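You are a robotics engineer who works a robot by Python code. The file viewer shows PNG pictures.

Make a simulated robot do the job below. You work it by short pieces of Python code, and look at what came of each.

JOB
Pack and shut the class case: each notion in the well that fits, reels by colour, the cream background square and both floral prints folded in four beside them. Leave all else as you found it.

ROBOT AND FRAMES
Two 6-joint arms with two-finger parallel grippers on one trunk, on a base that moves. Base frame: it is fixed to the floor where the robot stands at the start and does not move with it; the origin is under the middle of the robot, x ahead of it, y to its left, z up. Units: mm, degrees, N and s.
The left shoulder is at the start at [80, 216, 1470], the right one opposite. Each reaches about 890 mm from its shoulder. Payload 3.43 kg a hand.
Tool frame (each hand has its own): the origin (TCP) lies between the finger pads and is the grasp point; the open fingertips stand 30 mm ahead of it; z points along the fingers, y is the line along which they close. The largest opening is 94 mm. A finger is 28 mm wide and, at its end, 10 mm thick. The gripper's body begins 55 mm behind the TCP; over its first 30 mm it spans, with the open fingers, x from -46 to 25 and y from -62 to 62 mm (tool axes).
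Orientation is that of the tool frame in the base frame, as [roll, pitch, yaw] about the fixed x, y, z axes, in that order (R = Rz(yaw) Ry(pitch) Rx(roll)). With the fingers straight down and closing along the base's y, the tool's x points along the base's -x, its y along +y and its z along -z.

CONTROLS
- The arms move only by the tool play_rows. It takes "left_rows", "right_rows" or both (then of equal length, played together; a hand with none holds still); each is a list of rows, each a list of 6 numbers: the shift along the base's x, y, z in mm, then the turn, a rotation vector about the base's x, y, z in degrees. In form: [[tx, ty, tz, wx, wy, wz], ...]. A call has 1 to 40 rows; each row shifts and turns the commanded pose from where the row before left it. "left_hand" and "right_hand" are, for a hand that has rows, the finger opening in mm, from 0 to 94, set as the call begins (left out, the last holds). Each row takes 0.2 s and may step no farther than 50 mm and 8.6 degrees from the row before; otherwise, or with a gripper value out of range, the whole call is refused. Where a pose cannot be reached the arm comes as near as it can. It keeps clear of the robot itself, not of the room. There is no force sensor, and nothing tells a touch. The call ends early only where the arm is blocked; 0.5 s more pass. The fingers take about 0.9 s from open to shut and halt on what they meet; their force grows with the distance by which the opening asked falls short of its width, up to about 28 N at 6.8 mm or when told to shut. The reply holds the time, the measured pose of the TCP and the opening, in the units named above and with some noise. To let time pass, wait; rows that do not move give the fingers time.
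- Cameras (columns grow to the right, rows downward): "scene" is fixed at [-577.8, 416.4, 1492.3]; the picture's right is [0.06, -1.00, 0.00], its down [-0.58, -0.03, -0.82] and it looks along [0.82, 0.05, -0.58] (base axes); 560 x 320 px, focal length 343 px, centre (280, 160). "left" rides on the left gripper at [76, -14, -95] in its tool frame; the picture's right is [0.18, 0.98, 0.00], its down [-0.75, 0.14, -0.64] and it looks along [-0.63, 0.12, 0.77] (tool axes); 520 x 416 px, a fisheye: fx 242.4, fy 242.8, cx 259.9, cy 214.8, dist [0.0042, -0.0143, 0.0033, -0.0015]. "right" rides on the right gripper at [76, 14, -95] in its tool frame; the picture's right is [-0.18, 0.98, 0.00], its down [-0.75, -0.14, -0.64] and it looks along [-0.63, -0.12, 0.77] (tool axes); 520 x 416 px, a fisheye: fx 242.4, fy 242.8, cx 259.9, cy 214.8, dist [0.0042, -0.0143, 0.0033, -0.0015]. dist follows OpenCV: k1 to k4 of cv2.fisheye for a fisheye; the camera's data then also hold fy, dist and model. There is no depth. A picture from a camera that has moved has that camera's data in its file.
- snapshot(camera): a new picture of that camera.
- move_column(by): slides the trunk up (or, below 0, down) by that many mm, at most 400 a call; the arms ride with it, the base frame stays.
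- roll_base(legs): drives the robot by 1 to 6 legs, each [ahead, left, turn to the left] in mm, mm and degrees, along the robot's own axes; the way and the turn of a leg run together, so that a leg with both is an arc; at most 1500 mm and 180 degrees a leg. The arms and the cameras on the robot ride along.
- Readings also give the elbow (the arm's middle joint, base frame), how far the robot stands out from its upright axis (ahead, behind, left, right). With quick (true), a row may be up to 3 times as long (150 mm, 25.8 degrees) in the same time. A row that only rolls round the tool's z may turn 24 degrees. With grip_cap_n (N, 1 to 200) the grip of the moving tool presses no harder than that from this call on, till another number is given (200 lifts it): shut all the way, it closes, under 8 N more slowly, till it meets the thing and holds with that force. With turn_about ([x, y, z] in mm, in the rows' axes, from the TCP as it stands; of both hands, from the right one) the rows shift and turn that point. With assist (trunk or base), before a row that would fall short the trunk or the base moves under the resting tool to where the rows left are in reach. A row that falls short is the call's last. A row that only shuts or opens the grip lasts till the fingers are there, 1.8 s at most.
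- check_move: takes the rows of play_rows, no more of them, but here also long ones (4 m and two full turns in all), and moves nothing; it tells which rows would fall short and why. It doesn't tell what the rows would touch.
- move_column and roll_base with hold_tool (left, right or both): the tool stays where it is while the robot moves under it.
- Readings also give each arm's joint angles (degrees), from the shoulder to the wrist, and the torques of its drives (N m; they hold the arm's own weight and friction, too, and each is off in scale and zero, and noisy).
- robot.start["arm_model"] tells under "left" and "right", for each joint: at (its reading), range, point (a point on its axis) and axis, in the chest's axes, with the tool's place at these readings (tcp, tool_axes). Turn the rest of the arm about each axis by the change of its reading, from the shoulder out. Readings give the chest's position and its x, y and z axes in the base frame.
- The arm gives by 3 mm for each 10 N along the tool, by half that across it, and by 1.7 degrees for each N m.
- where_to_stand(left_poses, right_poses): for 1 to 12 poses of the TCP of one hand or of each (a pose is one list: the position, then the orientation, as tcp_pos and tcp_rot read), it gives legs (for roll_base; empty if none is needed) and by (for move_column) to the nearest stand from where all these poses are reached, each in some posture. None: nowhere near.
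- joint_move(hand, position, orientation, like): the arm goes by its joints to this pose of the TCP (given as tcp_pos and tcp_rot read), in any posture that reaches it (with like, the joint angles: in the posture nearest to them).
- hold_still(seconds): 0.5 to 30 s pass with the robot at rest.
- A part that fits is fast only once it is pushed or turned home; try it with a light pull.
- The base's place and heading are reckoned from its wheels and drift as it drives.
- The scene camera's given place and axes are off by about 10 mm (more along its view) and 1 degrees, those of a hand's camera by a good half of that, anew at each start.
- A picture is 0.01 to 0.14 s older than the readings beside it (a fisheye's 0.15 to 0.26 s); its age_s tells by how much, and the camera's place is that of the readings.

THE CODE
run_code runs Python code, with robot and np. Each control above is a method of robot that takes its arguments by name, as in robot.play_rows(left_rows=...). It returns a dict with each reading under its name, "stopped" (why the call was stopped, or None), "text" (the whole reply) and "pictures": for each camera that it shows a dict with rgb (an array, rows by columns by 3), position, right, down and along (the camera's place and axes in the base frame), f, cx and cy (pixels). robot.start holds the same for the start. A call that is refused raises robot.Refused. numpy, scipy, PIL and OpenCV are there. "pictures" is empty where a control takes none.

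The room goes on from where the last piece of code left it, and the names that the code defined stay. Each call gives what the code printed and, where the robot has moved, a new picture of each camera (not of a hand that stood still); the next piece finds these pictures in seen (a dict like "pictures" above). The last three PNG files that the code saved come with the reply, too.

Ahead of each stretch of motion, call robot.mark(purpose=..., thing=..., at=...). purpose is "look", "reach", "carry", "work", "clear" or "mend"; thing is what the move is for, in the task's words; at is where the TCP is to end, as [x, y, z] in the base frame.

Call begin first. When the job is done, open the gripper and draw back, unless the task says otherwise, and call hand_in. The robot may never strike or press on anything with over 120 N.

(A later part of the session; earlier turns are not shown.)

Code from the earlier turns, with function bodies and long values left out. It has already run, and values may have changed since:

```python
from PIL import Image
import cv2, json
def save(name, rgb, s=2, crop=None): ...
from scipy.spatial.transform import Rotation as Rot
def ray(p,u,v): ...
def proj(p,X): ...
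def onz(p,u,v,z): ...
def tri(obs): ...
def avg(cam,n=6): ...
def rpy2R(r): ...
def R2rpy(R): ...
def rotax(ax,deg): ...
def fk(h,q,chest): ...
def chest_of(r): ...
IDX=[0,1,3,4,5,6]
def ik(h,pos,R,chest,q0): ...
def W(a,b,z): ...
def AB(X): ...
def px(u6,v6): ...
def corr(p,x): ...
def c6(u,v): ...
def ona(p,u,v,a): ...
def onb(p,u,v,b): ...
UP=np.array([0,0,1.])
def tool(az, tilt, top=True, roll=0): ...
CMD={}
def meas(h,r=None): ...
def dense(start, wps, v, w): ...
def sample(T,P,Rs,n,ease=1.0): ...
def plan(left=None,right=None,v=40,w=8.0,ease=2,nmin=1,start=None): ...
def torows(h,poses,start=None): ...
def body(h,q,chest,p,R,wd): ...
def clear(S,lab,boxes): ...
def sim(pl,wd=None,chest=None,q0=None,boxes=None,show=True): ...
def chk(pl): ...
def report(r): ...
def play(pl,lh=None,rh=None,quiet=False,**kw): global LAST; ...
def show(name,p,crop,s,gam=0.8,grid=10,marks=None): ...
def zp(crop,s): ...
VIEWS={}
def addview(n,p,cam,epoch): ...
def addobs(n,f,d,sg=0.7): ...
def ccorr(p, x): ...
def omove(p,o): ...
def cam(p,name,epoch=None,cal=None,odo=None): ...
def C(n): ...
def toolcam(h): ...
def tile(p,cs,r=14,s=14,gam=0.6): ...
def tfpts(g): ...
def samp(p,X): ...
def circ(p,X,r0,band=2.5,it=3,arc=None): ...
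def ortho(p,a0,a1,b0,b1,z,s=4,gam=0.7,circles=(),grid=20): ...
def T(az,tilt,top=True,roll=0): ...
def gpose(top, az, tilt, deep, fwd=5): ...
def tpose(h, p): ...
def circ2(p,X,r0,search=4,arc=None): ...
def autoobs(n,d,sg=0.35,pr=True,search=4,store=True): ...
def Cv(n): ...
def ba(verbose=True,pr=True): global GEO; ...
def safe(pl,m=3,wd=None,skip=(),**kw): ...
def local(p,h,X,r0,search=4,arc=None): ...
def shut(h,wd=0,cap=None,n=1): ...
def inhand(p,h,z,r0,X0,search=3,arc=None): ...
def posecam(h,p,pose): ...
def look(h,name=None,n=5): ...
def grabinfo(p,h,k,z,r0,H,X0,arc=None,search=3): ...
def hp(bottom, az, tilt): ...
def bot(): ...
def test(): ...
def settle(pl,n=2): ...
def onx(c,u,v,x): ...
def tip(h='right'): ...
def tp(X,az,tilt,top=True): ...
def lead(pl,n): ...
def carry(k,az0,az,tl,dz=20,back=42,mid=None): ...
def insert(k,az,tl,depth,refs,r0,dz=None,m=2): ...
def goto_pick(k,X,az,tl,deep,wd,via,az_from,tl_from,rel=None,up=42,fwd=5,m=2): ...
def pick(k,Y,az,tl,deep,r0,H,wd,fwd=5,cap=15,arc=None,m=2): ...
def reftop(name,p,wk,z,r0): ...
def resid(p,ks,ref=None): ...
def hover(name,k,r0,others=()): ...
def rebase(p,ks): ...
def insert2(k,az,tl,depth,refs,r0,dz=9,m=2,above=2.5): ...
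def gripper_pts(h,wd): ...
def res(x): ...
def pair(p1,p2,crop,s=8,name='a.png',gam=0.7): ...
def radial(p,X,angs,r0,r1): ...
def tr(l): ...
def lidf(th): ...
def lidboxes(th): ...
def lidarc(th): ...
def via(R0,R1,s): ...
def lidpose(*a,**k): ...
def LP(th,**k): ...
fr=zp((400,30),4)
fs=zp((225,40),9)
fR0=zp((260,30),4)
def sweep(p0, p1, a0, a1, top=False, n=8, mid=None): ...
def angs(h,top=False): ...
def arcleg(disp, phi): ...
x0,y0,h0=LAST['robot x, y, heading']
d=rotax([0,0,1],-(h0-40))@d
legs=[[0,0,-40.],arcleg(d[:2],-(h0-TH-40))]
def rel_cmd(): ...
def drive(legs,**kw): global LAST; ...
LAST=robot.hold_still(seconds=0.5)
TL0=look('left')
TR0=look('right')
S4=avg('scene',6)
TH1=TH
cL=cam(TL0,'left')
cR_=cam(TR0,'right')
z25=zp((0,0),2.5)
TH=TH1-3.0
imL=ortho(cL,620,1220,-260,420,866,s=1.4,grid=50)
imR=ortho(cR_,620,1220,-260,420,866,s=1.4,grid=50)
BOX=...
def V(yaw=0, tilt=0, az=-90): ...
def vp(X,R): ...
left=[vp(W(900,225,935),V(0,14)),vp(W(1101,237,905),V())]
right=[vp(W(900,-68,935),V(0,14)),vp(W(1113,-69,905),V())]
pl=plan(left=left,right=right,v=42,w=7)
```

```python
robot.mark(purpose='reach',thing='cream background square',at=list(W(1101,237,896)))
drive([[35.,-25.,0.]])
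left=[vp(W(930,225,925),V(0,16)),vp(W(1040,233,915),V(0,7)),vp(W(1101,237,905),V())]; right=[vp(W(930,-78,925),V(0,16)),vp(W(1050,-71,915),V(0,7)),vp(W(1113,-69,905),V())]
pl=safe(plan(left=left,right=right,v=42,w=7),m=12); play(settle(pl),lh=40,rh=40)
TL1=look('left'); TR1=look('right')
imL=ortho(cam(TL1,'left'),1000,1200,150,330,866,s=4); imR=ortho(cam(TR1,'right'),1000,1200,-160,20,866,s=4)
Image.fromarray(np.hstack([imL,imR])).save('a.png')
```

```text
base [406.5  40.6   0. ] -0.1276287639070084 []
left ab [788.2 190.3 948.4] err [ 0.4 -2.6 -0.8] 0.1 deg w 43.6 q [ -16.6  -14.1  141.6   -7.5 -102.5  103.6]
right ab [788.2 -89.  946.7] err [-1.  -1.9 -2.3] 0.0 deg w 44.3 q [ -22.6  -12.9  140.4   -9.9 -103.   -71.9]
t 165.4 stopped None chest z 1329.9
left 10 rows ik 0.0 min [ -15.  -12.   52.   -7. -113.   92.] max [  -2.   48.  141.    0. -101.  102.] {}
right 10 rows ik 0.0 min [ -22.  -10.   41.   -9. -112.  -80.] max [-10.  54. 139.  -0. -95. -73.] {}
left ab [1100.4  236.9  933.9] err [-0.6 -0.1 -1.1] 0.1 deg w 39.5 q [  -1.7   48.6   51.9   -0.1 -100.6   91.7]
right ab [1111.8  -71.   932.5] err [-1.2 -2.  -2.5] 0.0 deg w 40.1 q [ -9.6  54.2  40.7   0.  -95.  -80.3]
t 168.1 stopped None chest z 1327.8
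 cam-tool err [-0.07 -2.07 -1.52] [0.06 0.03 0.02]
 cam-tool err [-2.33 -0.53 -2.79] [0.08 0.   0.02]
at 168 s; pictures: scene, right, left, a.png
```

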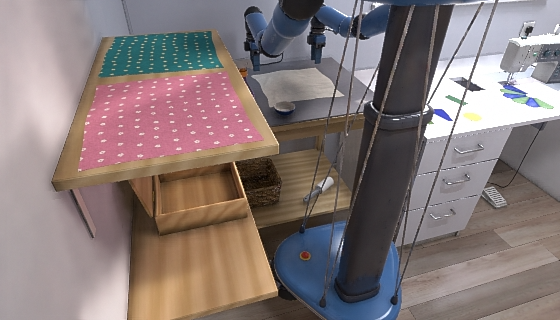

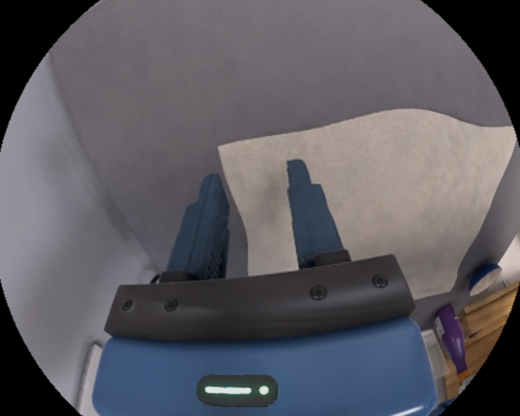

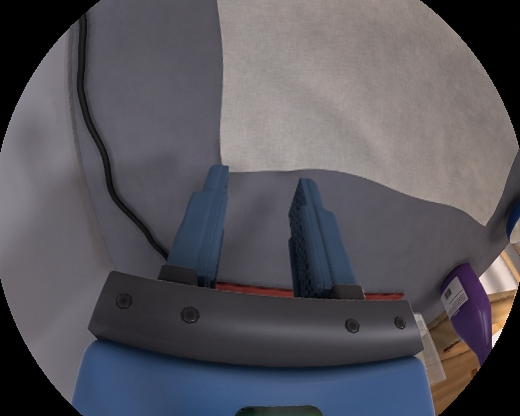

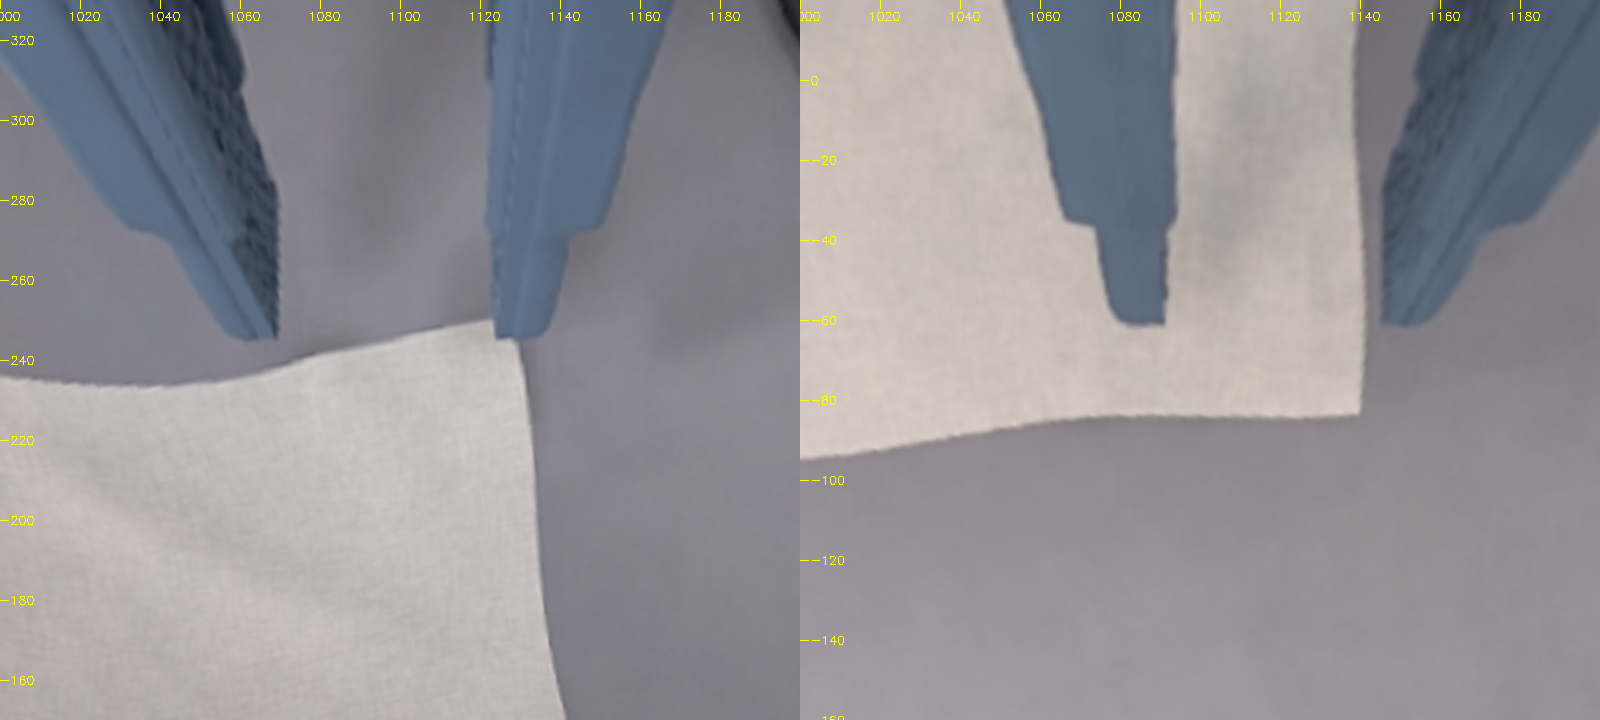

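```python
def corner(p,u,v,r=7):
    g=cv2.cvtColor(p['rgb'],cv2.COLOR_RGB2GRAY).astype(np.float32); c=np.array([[[u,v]]],np.float32)
    cv2.cornerSubPix(g,c,(4,4),(-1,-1),(3,40,0.01)); return c[0,0]
cL1=cam(TL1,'left'); cR1=cam(TR1,'right')
def both(a,b):
    ua=corner(*a[1:]); ub=corner(*b[1:]); X,e=tri([(a[0],*ua),(b[0],*ub)]); print(ua,ub,AB(X),e); return X
NLc=both((cL,TL0,256.5,184),(cL1,TL1,487,226))
FRc=both((cR_,TR0,84.5,141),(cR1,TR1,219,146.5))
print(tr([(cL,*corner(TL0,80,114)),(cL1,*proj(cL1,W(1128.5,251,866)))]))
print(tr([(cR_,*corner(TR0,242,122)),(cR1,*corner(TR1,516,126))]))
print('cross',tr([(cL,*corner(TL0,256.5,184)),(cR1,*corner(TR1,456,292))]))
show('a.png',TR1,(400,100,520,330),6)
for h in ('left','right'): print(LAST[h+'_joint torques'])
```

```text
[256.3 184.4] [484.6 225.9] [791.1 256.9 859.7] [0.2, 0.2]
[ 84.  141.6] [217.2 146.3] [1141.5  -80.7  859.9] [0.1, 0.1]
(array([1129.3,  257. ,  856.7]), [0.5, 0.5])
(array([809.8, -77.3, 854.3]), [0.4, 0.4])
cross (array([786. , 248.3, 872. ]), [0.6, 0.6])
[1.04, 29.94, 0.39, 6.01, -0.3, -0.04, 0.23]
[-0.41, 20.25, -0.51, 5.45, -0.18, 0.31, 0.07]
at 168 s; pictures: a.png
```

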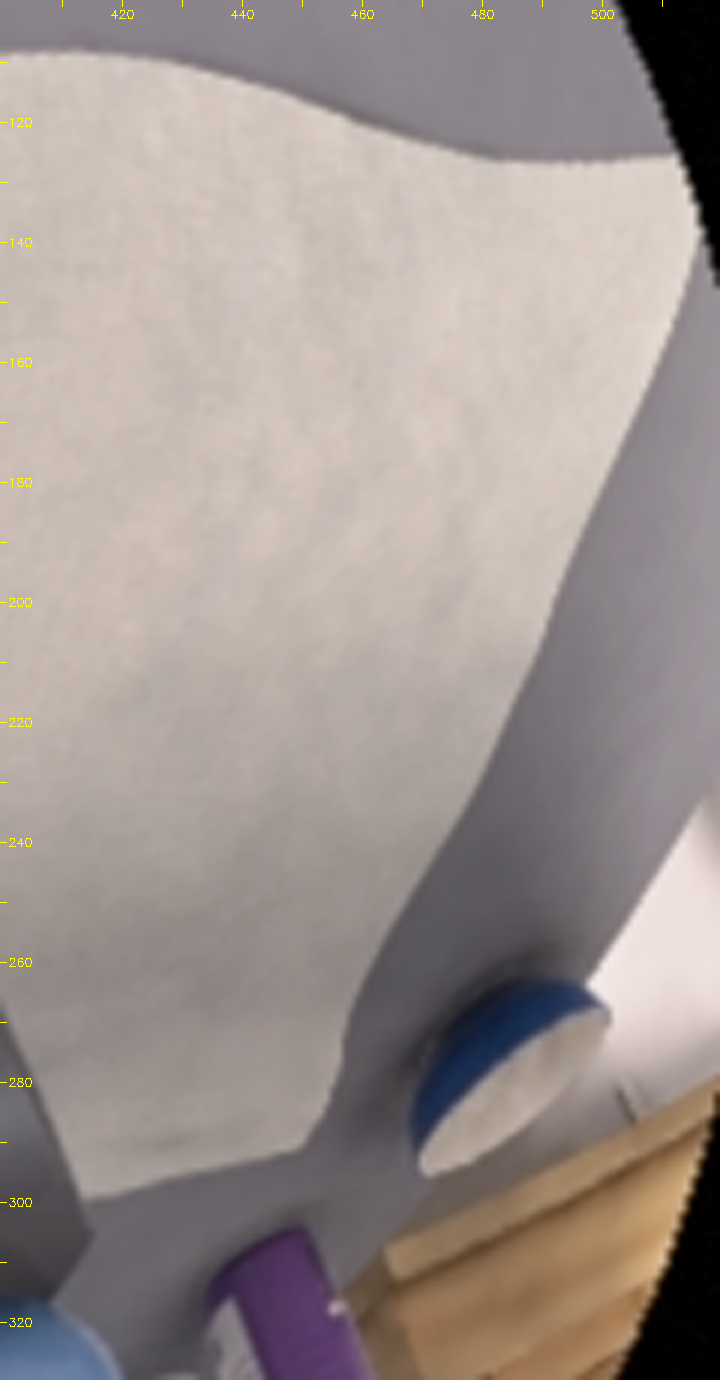

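```python
BOX['table']=((661,1230),(-220,620),(760,859)); BOX['bowl']=((686,780),(180,272),(859,886))
Image.fromarray(np.hstack([ortho(cL1,1000,1200,150,330,859.8,s=3),ortho(cR1,1000,1200,-160,20,859.8,s=3)])).save('b.png')
gl=W(1118,240,0); gr=W(1130,-66,0)
pl=plan(left=[vp(gl+UP*875,V()),vp(gl+UP*863,V())+(8,)],right=[vp(gr+UP*875,V()),vp(gr+UP*863,V())+(8,)],v=18,ease=1.5)
play(settle(safe(pl,m=1),1))
def tq(): print([np.array(LAST[h+'_joint torques'])[IDX].round(1).tolist() for h in ('left','right')])
tq(); A0=look('left'); B0=look('right')
play(settle(plan(left=[vp(gl+UP*857.5,V())],right=[vp(gr+UP*857.5,V())],v=3,ease=0))); tq()
A1=look('left'); B1=look('right')
Image.fromarray(np.hstack([cv2.resize(p['rgb'][110:260,190:330],None,fx=5,fy=5,interpolation=cv2.INTER_CUBIC) for p in (A1,B1)])).save('a.png')
```

```text
left 5 rows ik 0.0 min [ -2.  49.  33.  -0. -99.  91.] max [ -1.  54.  50.  -0. -88.  92.] {'table': (4, 'grip', 4)}
right 5 rows ik 7.1 min [-10.  56.  12.   0. -93. -80.] max [-10.  66.  38.   0. -76. -80.] {'table': (4, 'grip', 4)}
Traceback (most recent call last):
  File "code77", line 6, in <module>
    play(settle(safe(pl,m=1),1))
                ~~~~^^^^^^^^
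  File "code20", line 60, in safe
    assert emax<1.5,'out of reach'
           ^^^^^^^^
AssertionError: out of reach
at 168 s; pictures: b.png
```

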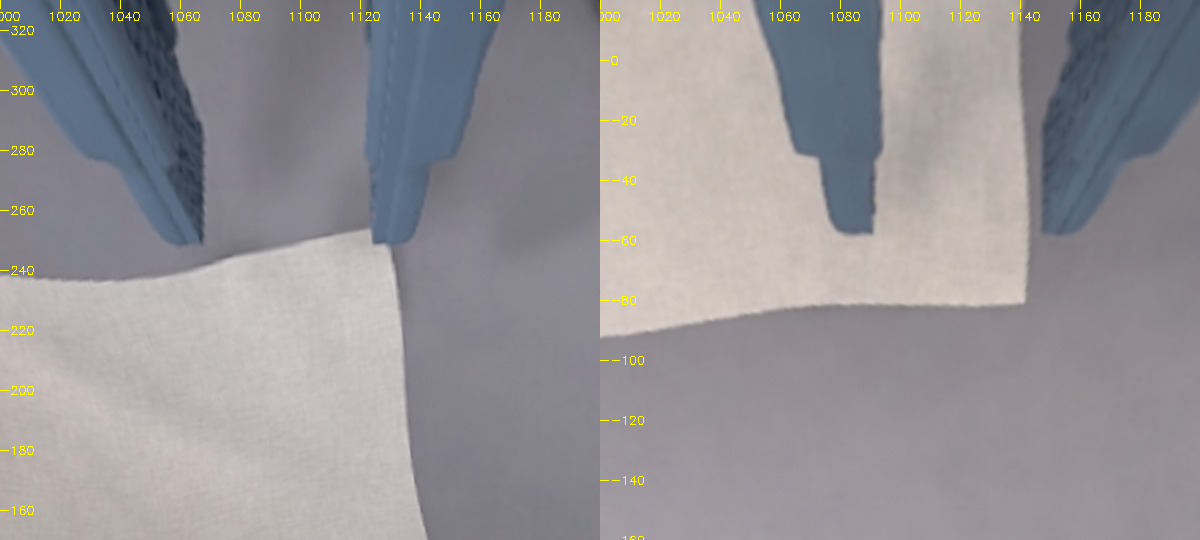

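```python
def foldpath(g0,g1,zs,H,R0,R1,Rmid=None,n=12,zend=12):
    out=[]
    for s in np.linspace(0,1,n+1)[1:]:
        X=g0+(g1-g0)*(1-np.cos(np.pi*s))/2; X=X.copy(); X[2]=zs+H*np.sin(np.pi*s)+zend*s
        R=via(R0,Rmid,min(1,2*s)) if (Rmid is not None and s<=.5) else (via(Rmid,R1,2*s-1) if Rmid is not None else via(R0,R1,s))
        out.append(vp(X,R))
    return out
cp,cR=chest_of(LAST); ch=(cp-UP*70,cR)
st0={'left':vp(gl+UP*858,V()),'right':vp(gr+UP*858,V())}
pl=plan(left=foldpath(gl,W(805,240,0),858,120,V(),V(0,20),V(0,20)),right=foldpath(gr,W(812,-66,0),858,120,V(),V(0,20),V(0,20)),v=25,start=st0)
sim(pl,chest=ch,wd={'left':2,'right':2})
```

```text
left 20 rows ikerr 62.6 end [  -3.5   -7.8  142.5   -1.3 -114.7   92.7] 
   min [  -3.   -8.   50.   -1. -115.   91.] max [  -1.   53.  144.   -0. -102.   93.] maxstep 9.0 
   {'table': (5, 'grip', 0), 'bowl': (6, 'elbow', 9), 'bottle': (23, 'elbow', 6), 'head': (7, 'upper', 1), 'fwall': (57, 'grip', 0)}
right 20 rows ikerr 59.9 end [ -24.2   -3.6  137.7   -9.  -115.   -70.9] 
   min [ -24.   -4.   37.   -9. -115.  -80.] max [-10.  59. 139.  -0. -95. -71.] maxstep 11.0 
   {'table': (5, 'grip', 0), 'fwall': (45, 'grip', 0)}
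   arm-arm 159
at 168 s; pictures: none, as the robot has not moved
```

```python
TH2=TH; TH=TH1
print('low shelf corner',tr([(Cv('S0'),1062/3-.5,612/3-.5),(Cv('L0'),412/2.5-.5,380/2.5-.5),(Cv('R0'),*fR0(118,402))]))
print('leg foot',AB(onz(Cv('L0'),463/2.5,312/2.5,0)),AB(onz(Cv('L0'),445/2.5,305/2.5,0)),AB(onz(Cv('R0'),*fR0(45,322),0)),AB(onz(Cv('R0'),*fR0(78,312),0)))
print('table corner',tr([(Cv('L0'),58.5,260),(Cv('R0'),*fR0(75,876))]))
print('NL old frame',AB(onz(Cv('R1'),*fr(400,957),860)),AB(onz(Cv('S0'),190+478/6-.5,20+520/6-.5,860)))
print('head',tr([(Cv('S3'),*fs(250,235)),(Cv('L2'),72.5,58)]))
TH=TH2
show('a.png',VIEWS['L2'][0],(50,0,130,80),10); S5=avg('scene',6); show('b.png',S5,(240,140,400,320),6)
```

```text
low shelf corner (array([ 681.3, -163.6,  320.4]), [4.7, 4.9, 8.0])
leg foot [ 689.3 -172.3    0. ] [ 666.1 -202.8    0. ] [ 663.2 -215.8    0. ] [ 672.1 -176.2    0. ]
table corner (array([ 649.9, -241.7,  850. ]), [2.2, 2.2])
NL old frame [792. 238. 860.] [805.2 235.  860. ]
head (array([ 749. ,  319.5, 1061.9]), [8.8, 8.8])
at 168 s; pictures: a.png, b.png
```

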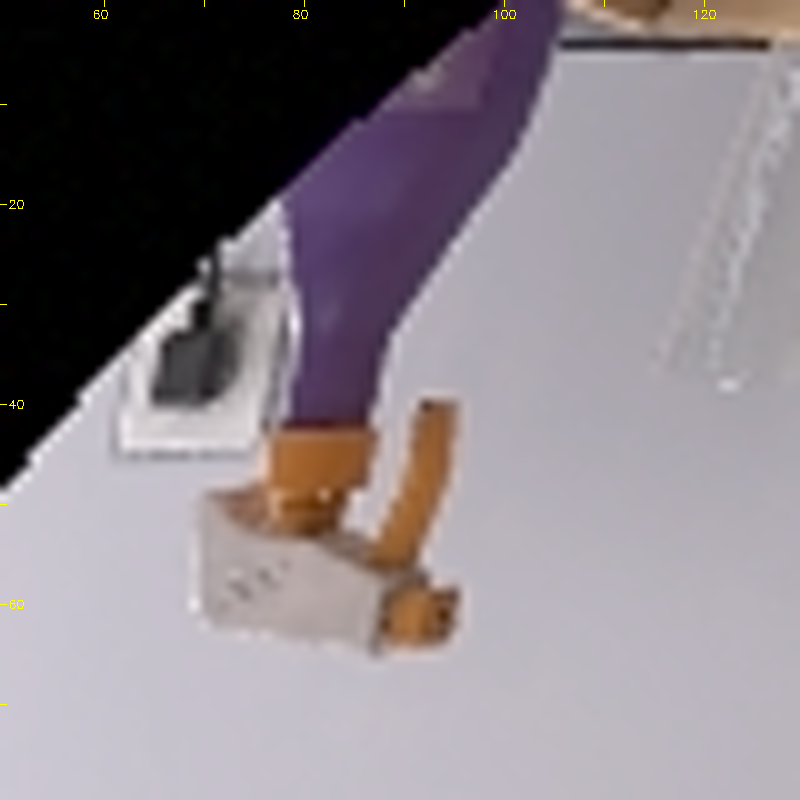

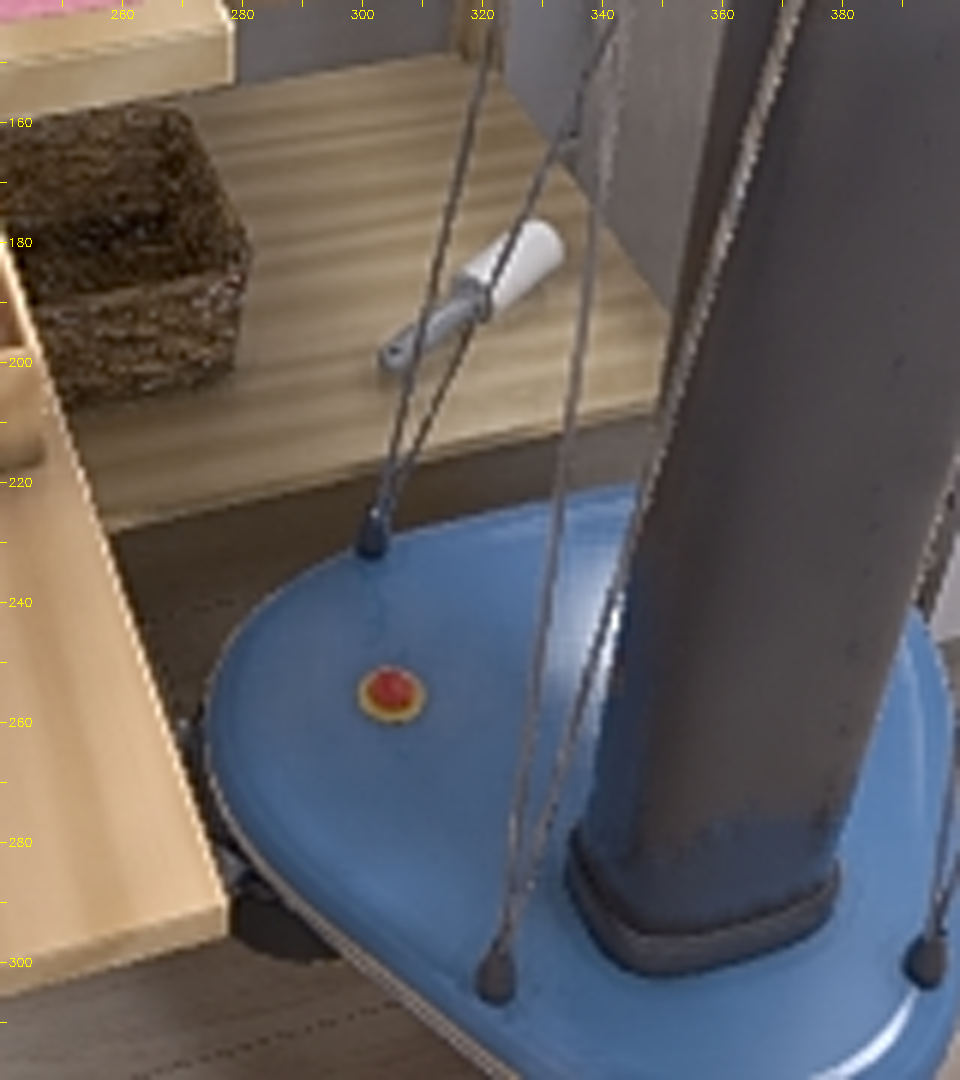

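```python
BOX['head']=((740,780),(325,410),(985,1082))
LAST=robot.move_column(by=-65,hold_tool='both')
pl=plan(left=[vp(gl+UP*875,V()),vp(gl+UP*863,V())+(8,)],right=[vp(gr+UP*875,V()),vp(gr+UP*863,V())+(8,)],v=18,ease=1.5)
play(settle(safe(pl,m=1),1))
def tq(): print([np.array(LAST[h+'_joint torques'])[IDX].round(1).tolist() for h in ('left','right')])
tq(); A0=look('left'); B0=look('right')
play(settle(plan(left=[vp(gl+UP*857.5,V())],right=[vp(gr+UP*857.5,V())],v=3,ease=0))); tq()
A1=look('left'); B1=look('right')
def two(ps,crop=(190,110,330,260),s=5,name='a.png',gam=0.8):
    Image.fromarray(np.hstack([cv2.resize((255*(p['rgb'][crop[1]:crop[3],crop[0]:crop[2]]/255.)**gam).astype(np.uint8),None,fx=s,fy=s,interpolation=cv2.INTER_CUBIC) for p in ps])).save(name)
two((A1,B1))
```

```text
left 5 rows ik 0.0 min [  -2.   52.   46.    0. -109.   91.] max [  -1.   54.   57.    0. -100.   92.] {'table': (4, 'grip', 4)}
right 5 rows ik 0.0 min [ -10.   57.   31.    0. -104.  -80.] max [-10.  61.  47.   0. -92. -80.] {'table': (4, 'grip', 4)}
left ab [1117.1  238.3  893.4] err [-0.9 -1.7  0.4] 0.1 deg w 39.5 q [  -1.5   53.5   46.6   -0.1 -100.1   91.5]
right ab [1129.9  -67.9  890.5] err [-0.1 -1.9 -2.5] 0.1 deg w 40.1 q [ -9.6  60.5  32.3   0.  -92.8 -80.3]
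t 171.3 stopped None chest z 1264.7
[[1.2, 32.0, 5.9, -0.3, -0.2, 0.2], [0.2, 20.2, 5.2, -0.1, 0.2, 0.1]]
 cam-tool err [-0.17 -2.69 -1.12] [ 0.04  0.11 -0.02]
 cam-tool err [-1.58 -0.63 -2.68] [ 0.02  0.01 -0.22]
left ab [1116.9  238.4  890.5] err [-1.1 -1.6  3. ] 0.1 deg w 39.3 q [ -1.4  53.8  45.5   0.  -99.4  91.4]
right ab [1129.7  -67.9  890.4] err [-0.3 -1.9  2.9] 0.1 deg w 40.1 q [ -9.6  61.3  30.4   0.1 -91.8 -80.3]
t 172.2 stopped None chest z 1263.8
[[0.8, 25.7, 4.1, -0.4, -0.2, 0.3], [-0.4, 16.0, 2.3, -0.1, 0.5, 0.1]]
 cam-tool err [ 0.52 -2.96  3.03] [0.   0.11 0.05]
 cam-tool err [-1.81 -0.61  2.75] [ 0.04  0.02 -0.22]
at 172 s; pictures: scene, right, left, a.png
```

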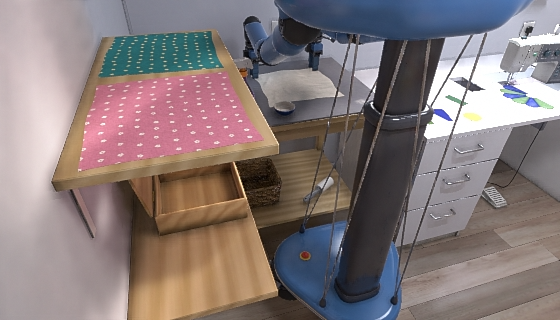

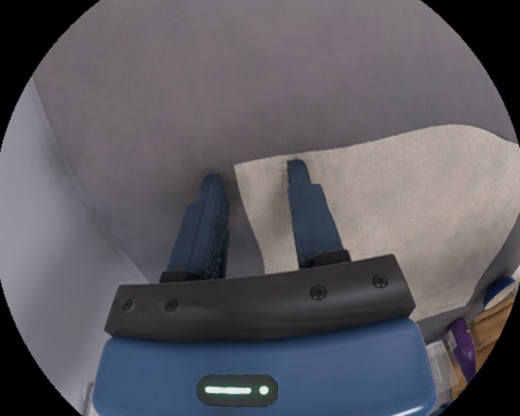

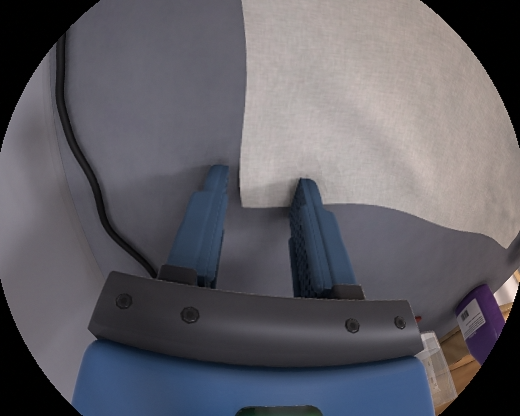

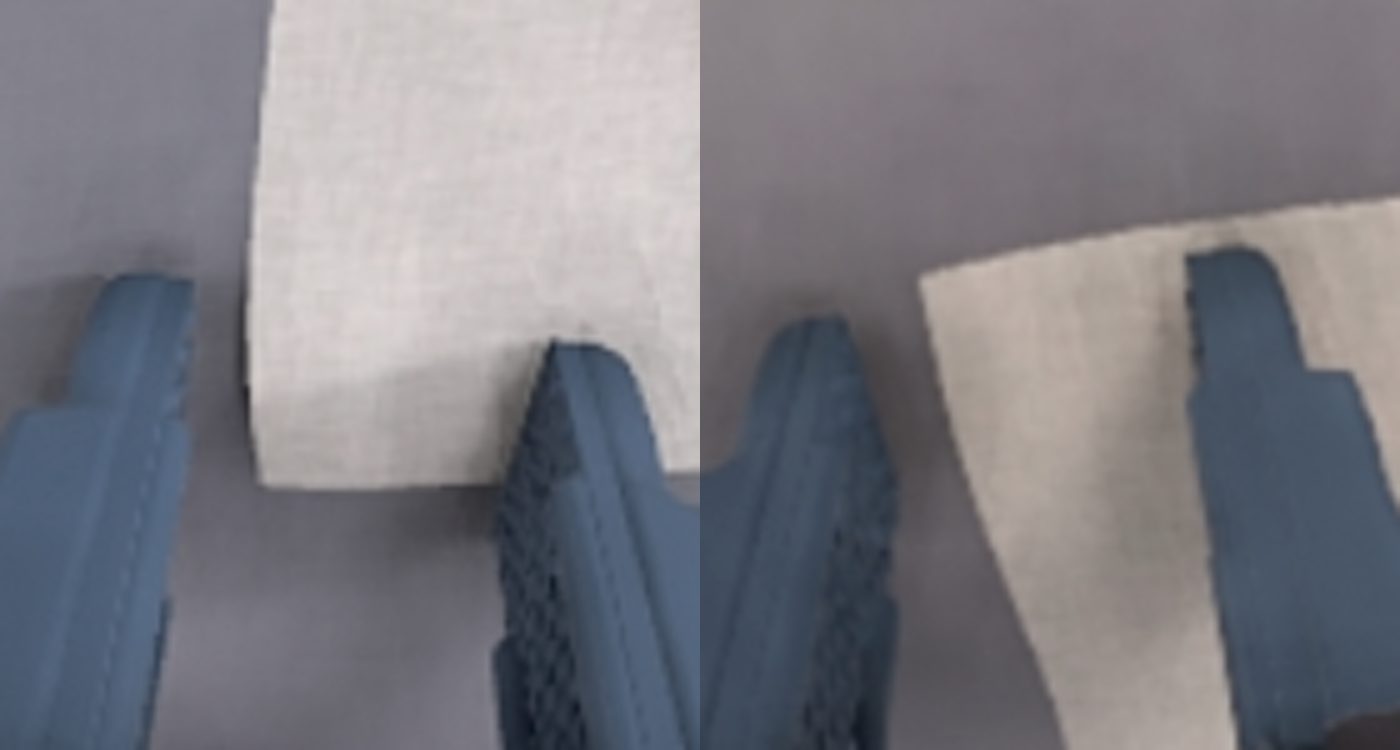

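```python
robot.mark(purpose='work',thing='cream background square, first fold',at=list(W(805,240,900)))
play({h:[CMD[h]]*3 for h in CMD},lh=0,rh=0,grip_cap_n=200); tq()
A2=look('left'); B2=look('right'); two((A2,B2))
```

```text
left ab [1116.4  237.8  891.6] err [-1.6 -2.2  4.1] 0.3 deg w 1.5 q [ -1.4  53.5  46.    0.1 -99.6  91.4]
right ab [1128.3  -66.7  890.6] err [-1.7 -0.7  3.1] 0.1 deg w 1.5 q [ -9.6  61.2  30.6   0.1 -91.9 -80.3]
t 173.6 stopped None chest z 1263.8
[[1.0, 26.7, 4.5, -0.3, 0.0, 0.2], [0.1, 15.6, 3.2, -0.2, 0.6, 0.0]]
 cam-tool err [-0.74 -1.29  3.06] [-0.08 -0.13  0.04]
 cam-tool err [-2.79 -0.68  2.66] [ 0.11 -0.04  0.04]
at 174 s; pictures: scene, right, left, a.png
```

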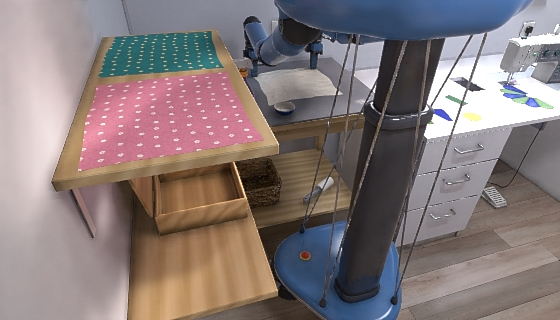

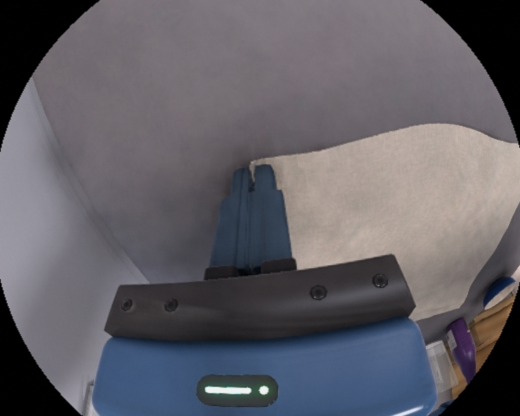

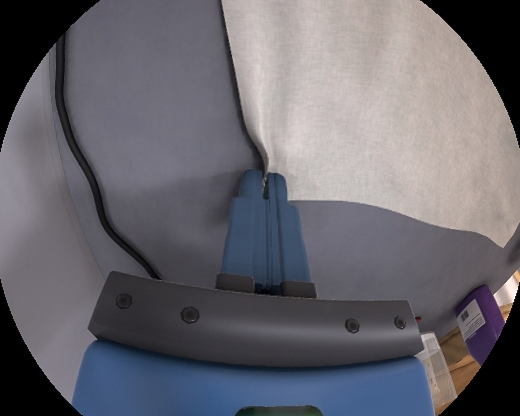

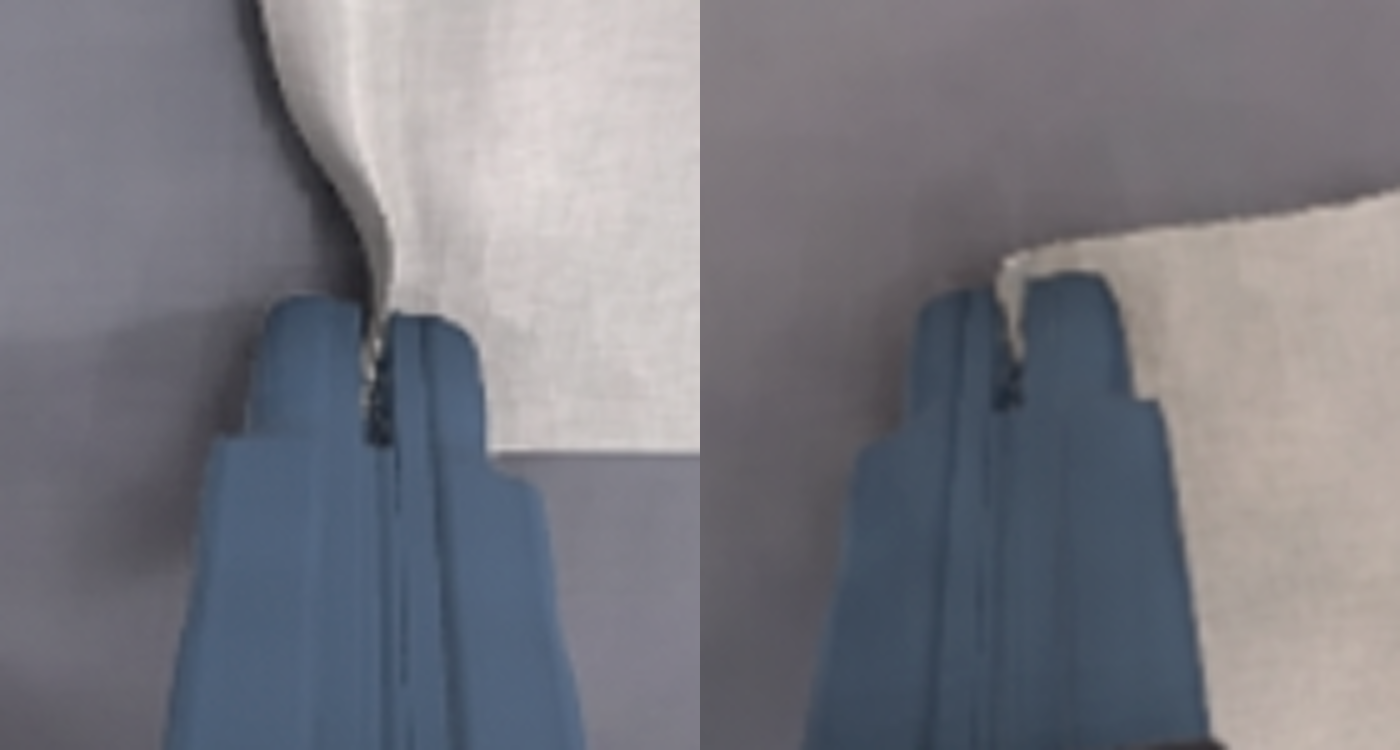

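```python
def mv2(pts,**kw):
    # pts: list of (a_left,b_left,a_right,b_right,z,tilt)
    return plan(left=[vp(W(p[0],p[1],p[4]),V(0,p[5])) for p in pts],right=[vp(W(p[2],p[3],p[4]),V(0,p[5])) for p in pts],**kw)
play(safe(mv2([(1113,240,1125,-66,876,2),(1090,240,1102,-66,896,8),(1055,240,1067,-66,908,14)],v=18),m=1),quiet=True)
def ride(by):
    global LAST
    rc=rel_cmd(); z0=LAST['chest position'][2]; LAST=robot.move_column(by=by)
    for h in CMD: CMD[h]=(CMD[h][0]+UP*by,CMD[h][1])
ride(65)
play(settle(safe(mv2([(1000,240,1012,-66,984,22),(940,240,950,-66,976,26),(880,240,890,-66,945,24)],v=22),m=6),1))
A3=look('left'); B3=look('right'); S6=avg('scene',4)
show('a.png',S6,(230,20,380,140),8)
Image.fromarray(np.hstack([ortho(cam(A3,'left'),680,1100,-140,330,860,s=2,grid=40),ortho(cam(B3,'right'),680,1100,-140,330,860,s=2,grid=40)])).save('b.png')
```

```text
left 8 rows ik 0.0 min [  -2.   34.   46.   -0. -111.   91.] max [ -1.  53.  91.  -0. -99.  91.] {'table': (2, 'grip', 0), 'head': (14, 'upper', 2)}
right 8 rows ik 0.0 min [ -12.   37.   32.   -3. -108.  -80.] max [-10.  61.  85.  -0. -92. -79.] {'table': (2, 'grip', 0)}
left 11 rows ik 0.0 min [  -3.    1.   93.   -1. -112.   91.] max [  -2.   33.  133.   -0. -110.   92.] {}
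right 11 rows ik 0.0 min [ -20.    5.   87.   -8. -111.  -79.] max [ -12.   36.  128.   -3. -109.  -75.] {}
left ab [868.3 239.7 971.4] err [ 0.5 -0.3 -1. ] 0.2 deg w 1.5 q [  -3.     1.   132.6   -1.2 -109.5   92.2]
right ab [877.  -66.8 971.1] err [-0.8 -0.8 -1.3] 0.3 deg w 1.5 q [ -19.4    4.7  127.6   -8.2 -109.1  -74.8]
t 181.1 stopped None chest z 1328.1
 cam-tool err [ 0.37 -0.71 -0.4 ] [-0.12 -0.13 -0.18]
 cam-tool err [-1.71 -1.36 -2.13] [ 0.1  -0.19 -0.  ]
at 181 s; pictures: scene, right, left, a.png, b.png
```

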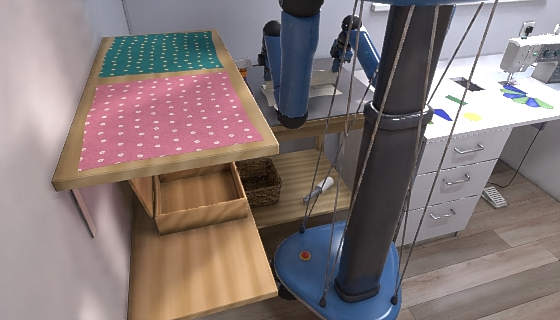

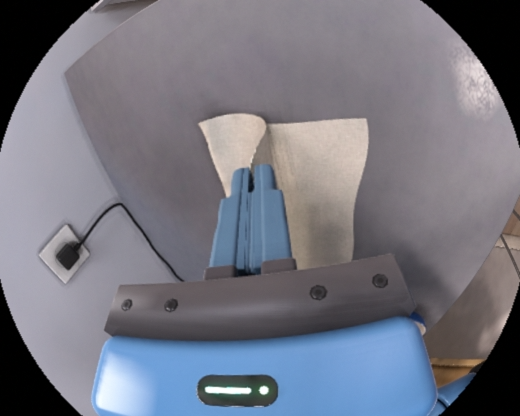

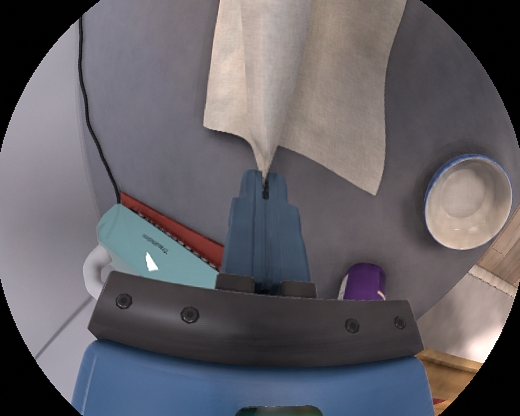

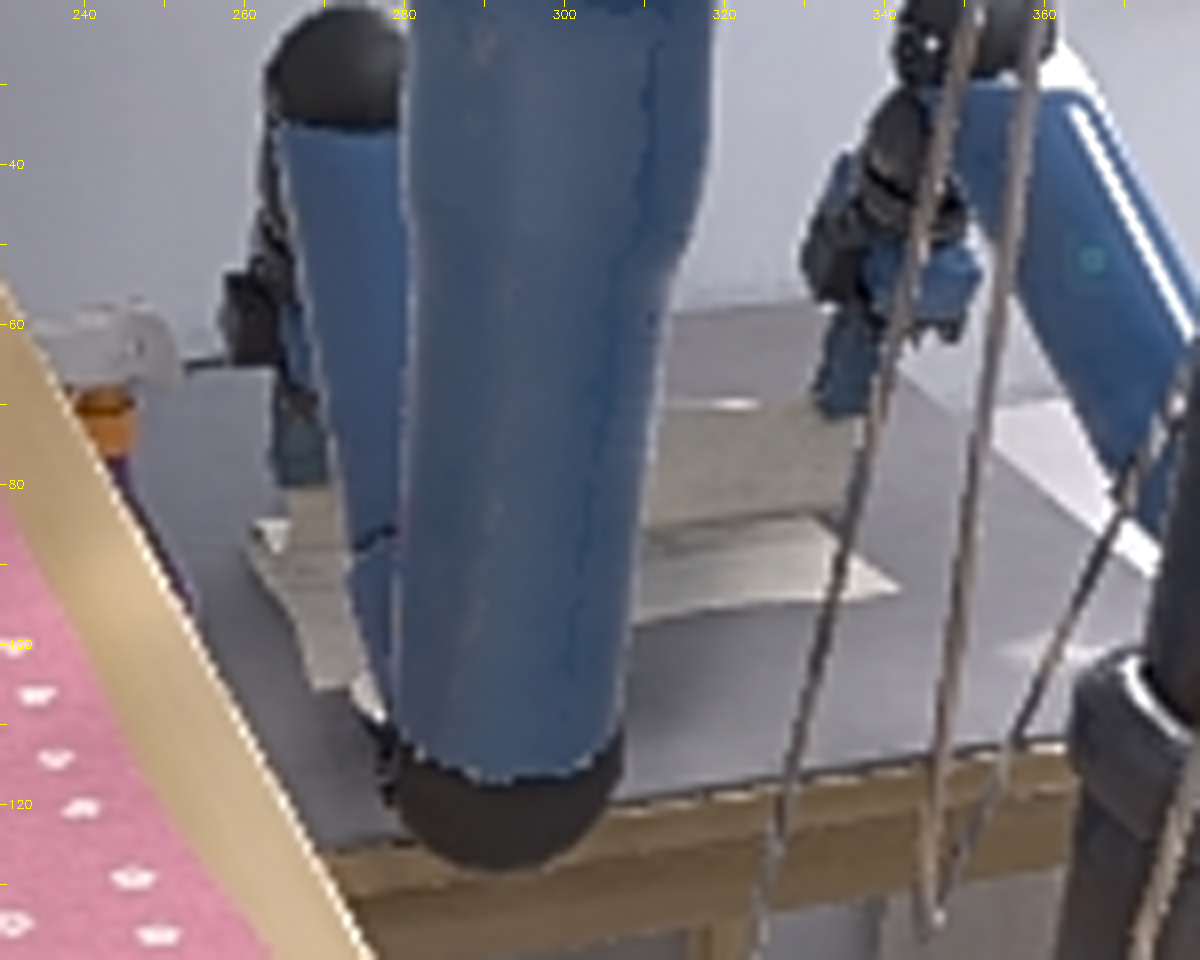

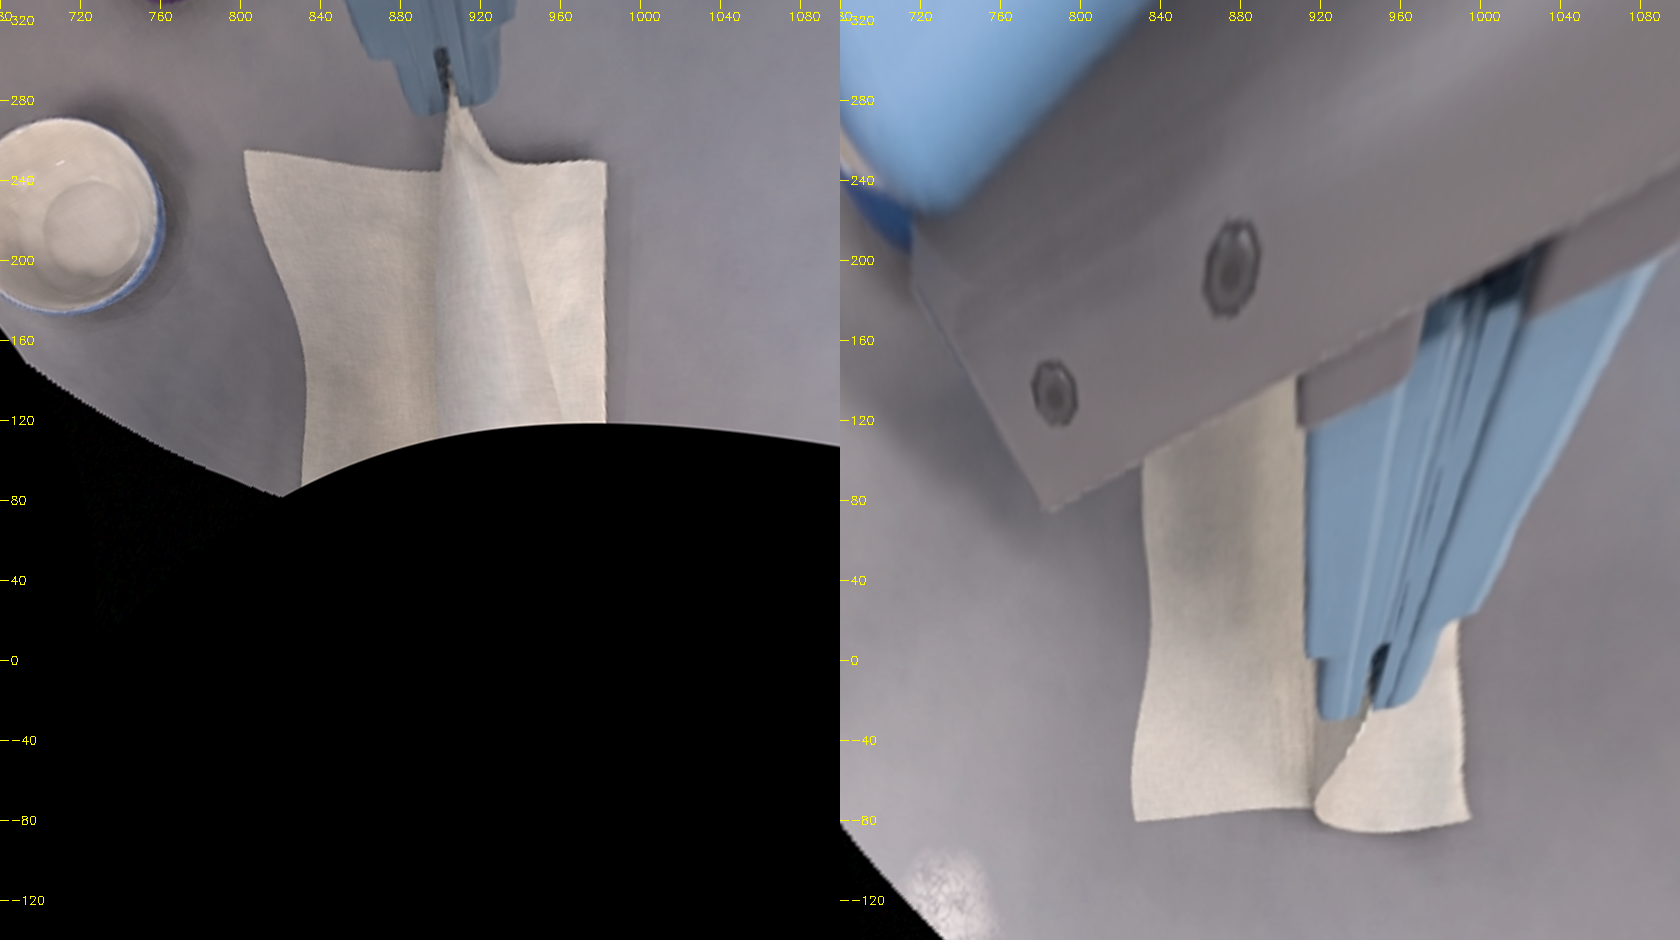

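```python
play(settle(safe(mv2([(850,241,866,-67,912,25),(828,242,850,-68,884,25),(818,242,843,-68,871,25)],v=18),m=2),1))
A4=look('left'); B4=look('right')
Image.fromarray(np.hstack([ortho(cam(A4,'left'),720,1040,100,330,862,s=2.5,grid=20),ortho(cam(B4,'right'),720,1040,-140,90,862,s=2.5,grid=20)])).save('b.png')
```

```text
left 8 rows ik 0.0 min [  -3.  -16.  133.   -1. -109.   92.] max [ -3.   0. 134.  -1. -93.  93.] {'table': (8, 'grip', 7), 'bowl': (13, 'grip', 7)}
right 8 rows ik 0.0 min [ -23.   -8.  127.   -9. -109.  -75.] max [-20.   5. 129.  -8. -95. -70.] {'table': (8, 'grip', 7)}
left ab [804.2 241.7 897. ] err [-1.1 -0.3 -1.2] 0.2 deg w 1.5 q [ -3.3 -16.3 133.5  -1.3 -92.2  92.8]
right ab [828.5 -68.7 896.9] err [-1.8 -0.7 -1.3] 0.2 deg w 1.5 q [-22.8  -8.8 126.9  -9.5 -94.7 -70. ]
t 183.0 stopped None chest z 1328.1
 cam-tool err [-1.16 -2.52 -1.29] [ 0.03  0.04 -0.17]
 cam-tool err [-1.4  -1.26 -2.12] [-0.04 -0.05  0.1 ]
at 183 s; pictures: scene, right, left, b.png
```

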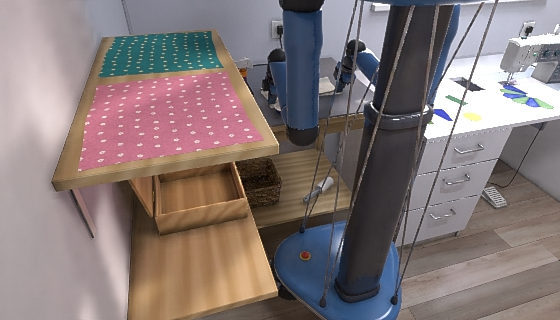

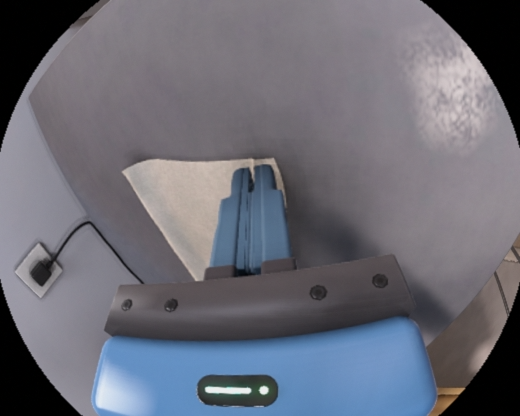

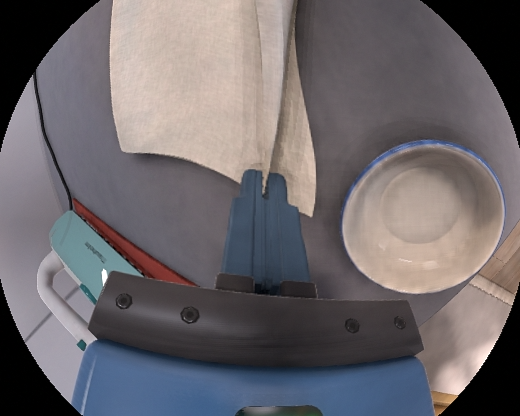

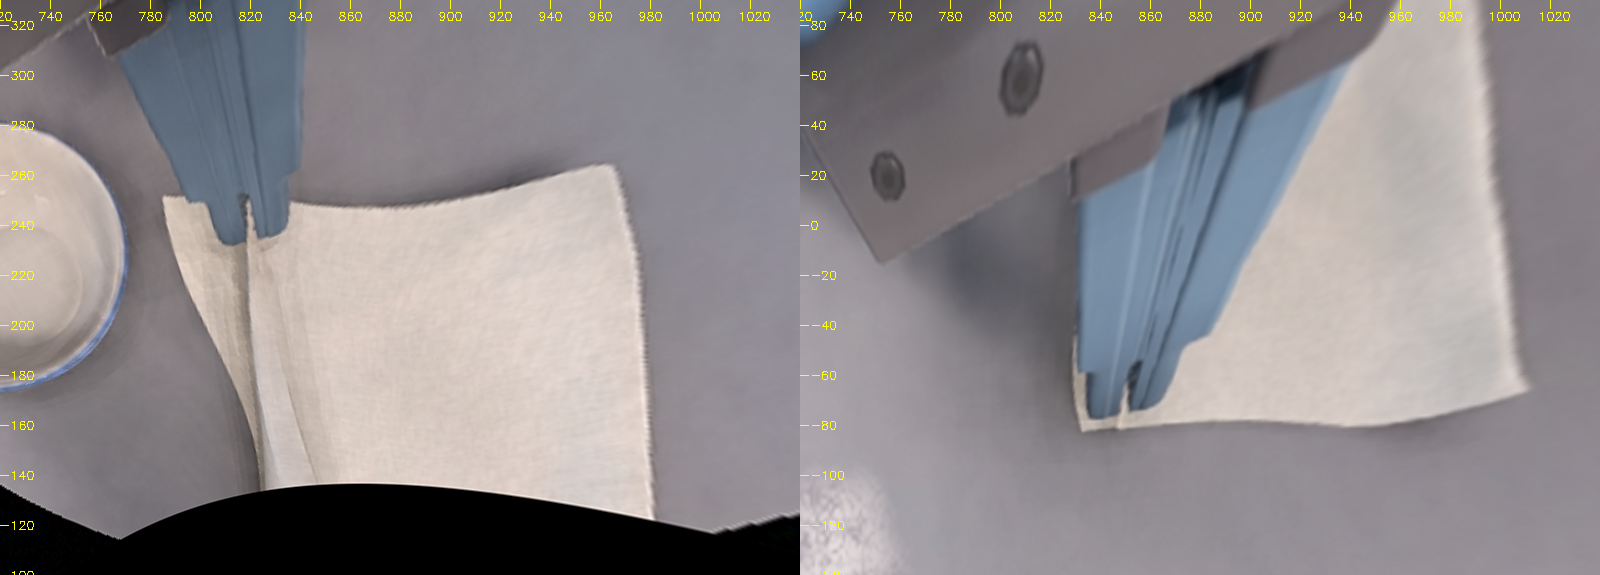

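```python
pl=safe(mv2([(812,245,842,-71,878,36),(808,247,842,-73,880,48)],v=10,w=6),m=3,wd={'left':16,'right':20}); chk(pl)
play(settle(pl,1))
A4=look('left'); B4=look('right')
Image.fromarray(np.hstack([ortho(cam(A4,'left'),720,1040,100,330,862,s=2.5,grid=20),ortho(cam(B4,'right'),720,1040,-140,90,862,s=2.5,grid=20)])).save('b.png')
```

```text
left 6 rows ik 0.0 min [ -3. -34. 134.  -3. -91.  93.] max [ -3. -17. 137.  -1. -54.  93.] {'table': (6, 'grip', 0), 'bowl': (-2, 'grip', 4)}
Traceback (most recent call last):
  File "code84", line 2, in <module>
    pl=safe(mv2([(812,245,842,-71,878,36),(808,247,842,-73,880,48)],v=10,w=6),m=3,wd={'left':16,'right':20}); chk(pl)
  File "code20", line 61, in safe
    assert all(v[0]>=(max(m,8) if k=='upper' and m>0 else m) for k,v in worst.items()),'too near'
           ~~~^^^^^^^^^^^^^^^^^^^^^^^^^^^^^^^^^^^^^^^^^^^^^^^^^^^^^^^^^^^^^^^^^^^^^^^^
AssertionError: too near
at 183 s; pictures: none, as the robot has not moved
```

```python
pl=safe(mv2([(814,245,842,-71,882,34),(810,247,842,-73,888,44)],v=10,w=6),m=3,wd={'left':16,'right':20}); chk(pl)
play(settle(pl,1))
A4=look('left'); B4=look('right')
Image.fromarray(np.hstack([ortho(cam(A4,'left'),720,1040,100,330,862,s=2.5,grid=20),ortho(cam(B4,'right'),720,1040,-140,90,862,s=2.5,grid=20)])).save('b.png')
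```

```text
left 6 rows ik 0.0 min [ -3. -31. 134.  -2. -91.  92.] max [ -3. -17. 138.  -1. -63.  93.] {'table': (6, 'grip', 0), 'bowl': (5, 'grip', 4)}
right 6 rows ik 0.0 min [-28. -20. 128. -20. -94. -70.] max [-23.  -9. 132. -10. -72. -62.] {'table': (5, 'grip', 0)}
every row is in reach
left ab [789.2 243.4 907.7] err [ 0.  -3.6 -1.9] 0.6 deg w 1.5 q [ -3.1 -30.6 137.6  -1.8 -63.   93.2]
right ab [820.5 -72.2 907.3] err [-0.6  0.8 -2.3] 0.6 deg w 1.5 q [-28.1 -20.5 131.3 -19.7 -71.3 -62.6]
t 184.7 stopped None chest z 1328.1
 cam-tool err [ 1.12 -3.37  0.17] [-0.46 -0.05 -0.3 ]
 cam-tool err [-1.61  0.43 -3.54] [ 0.29 -0.09  0.42]
at 185 s; pictures: scene, right, left, b.png
```

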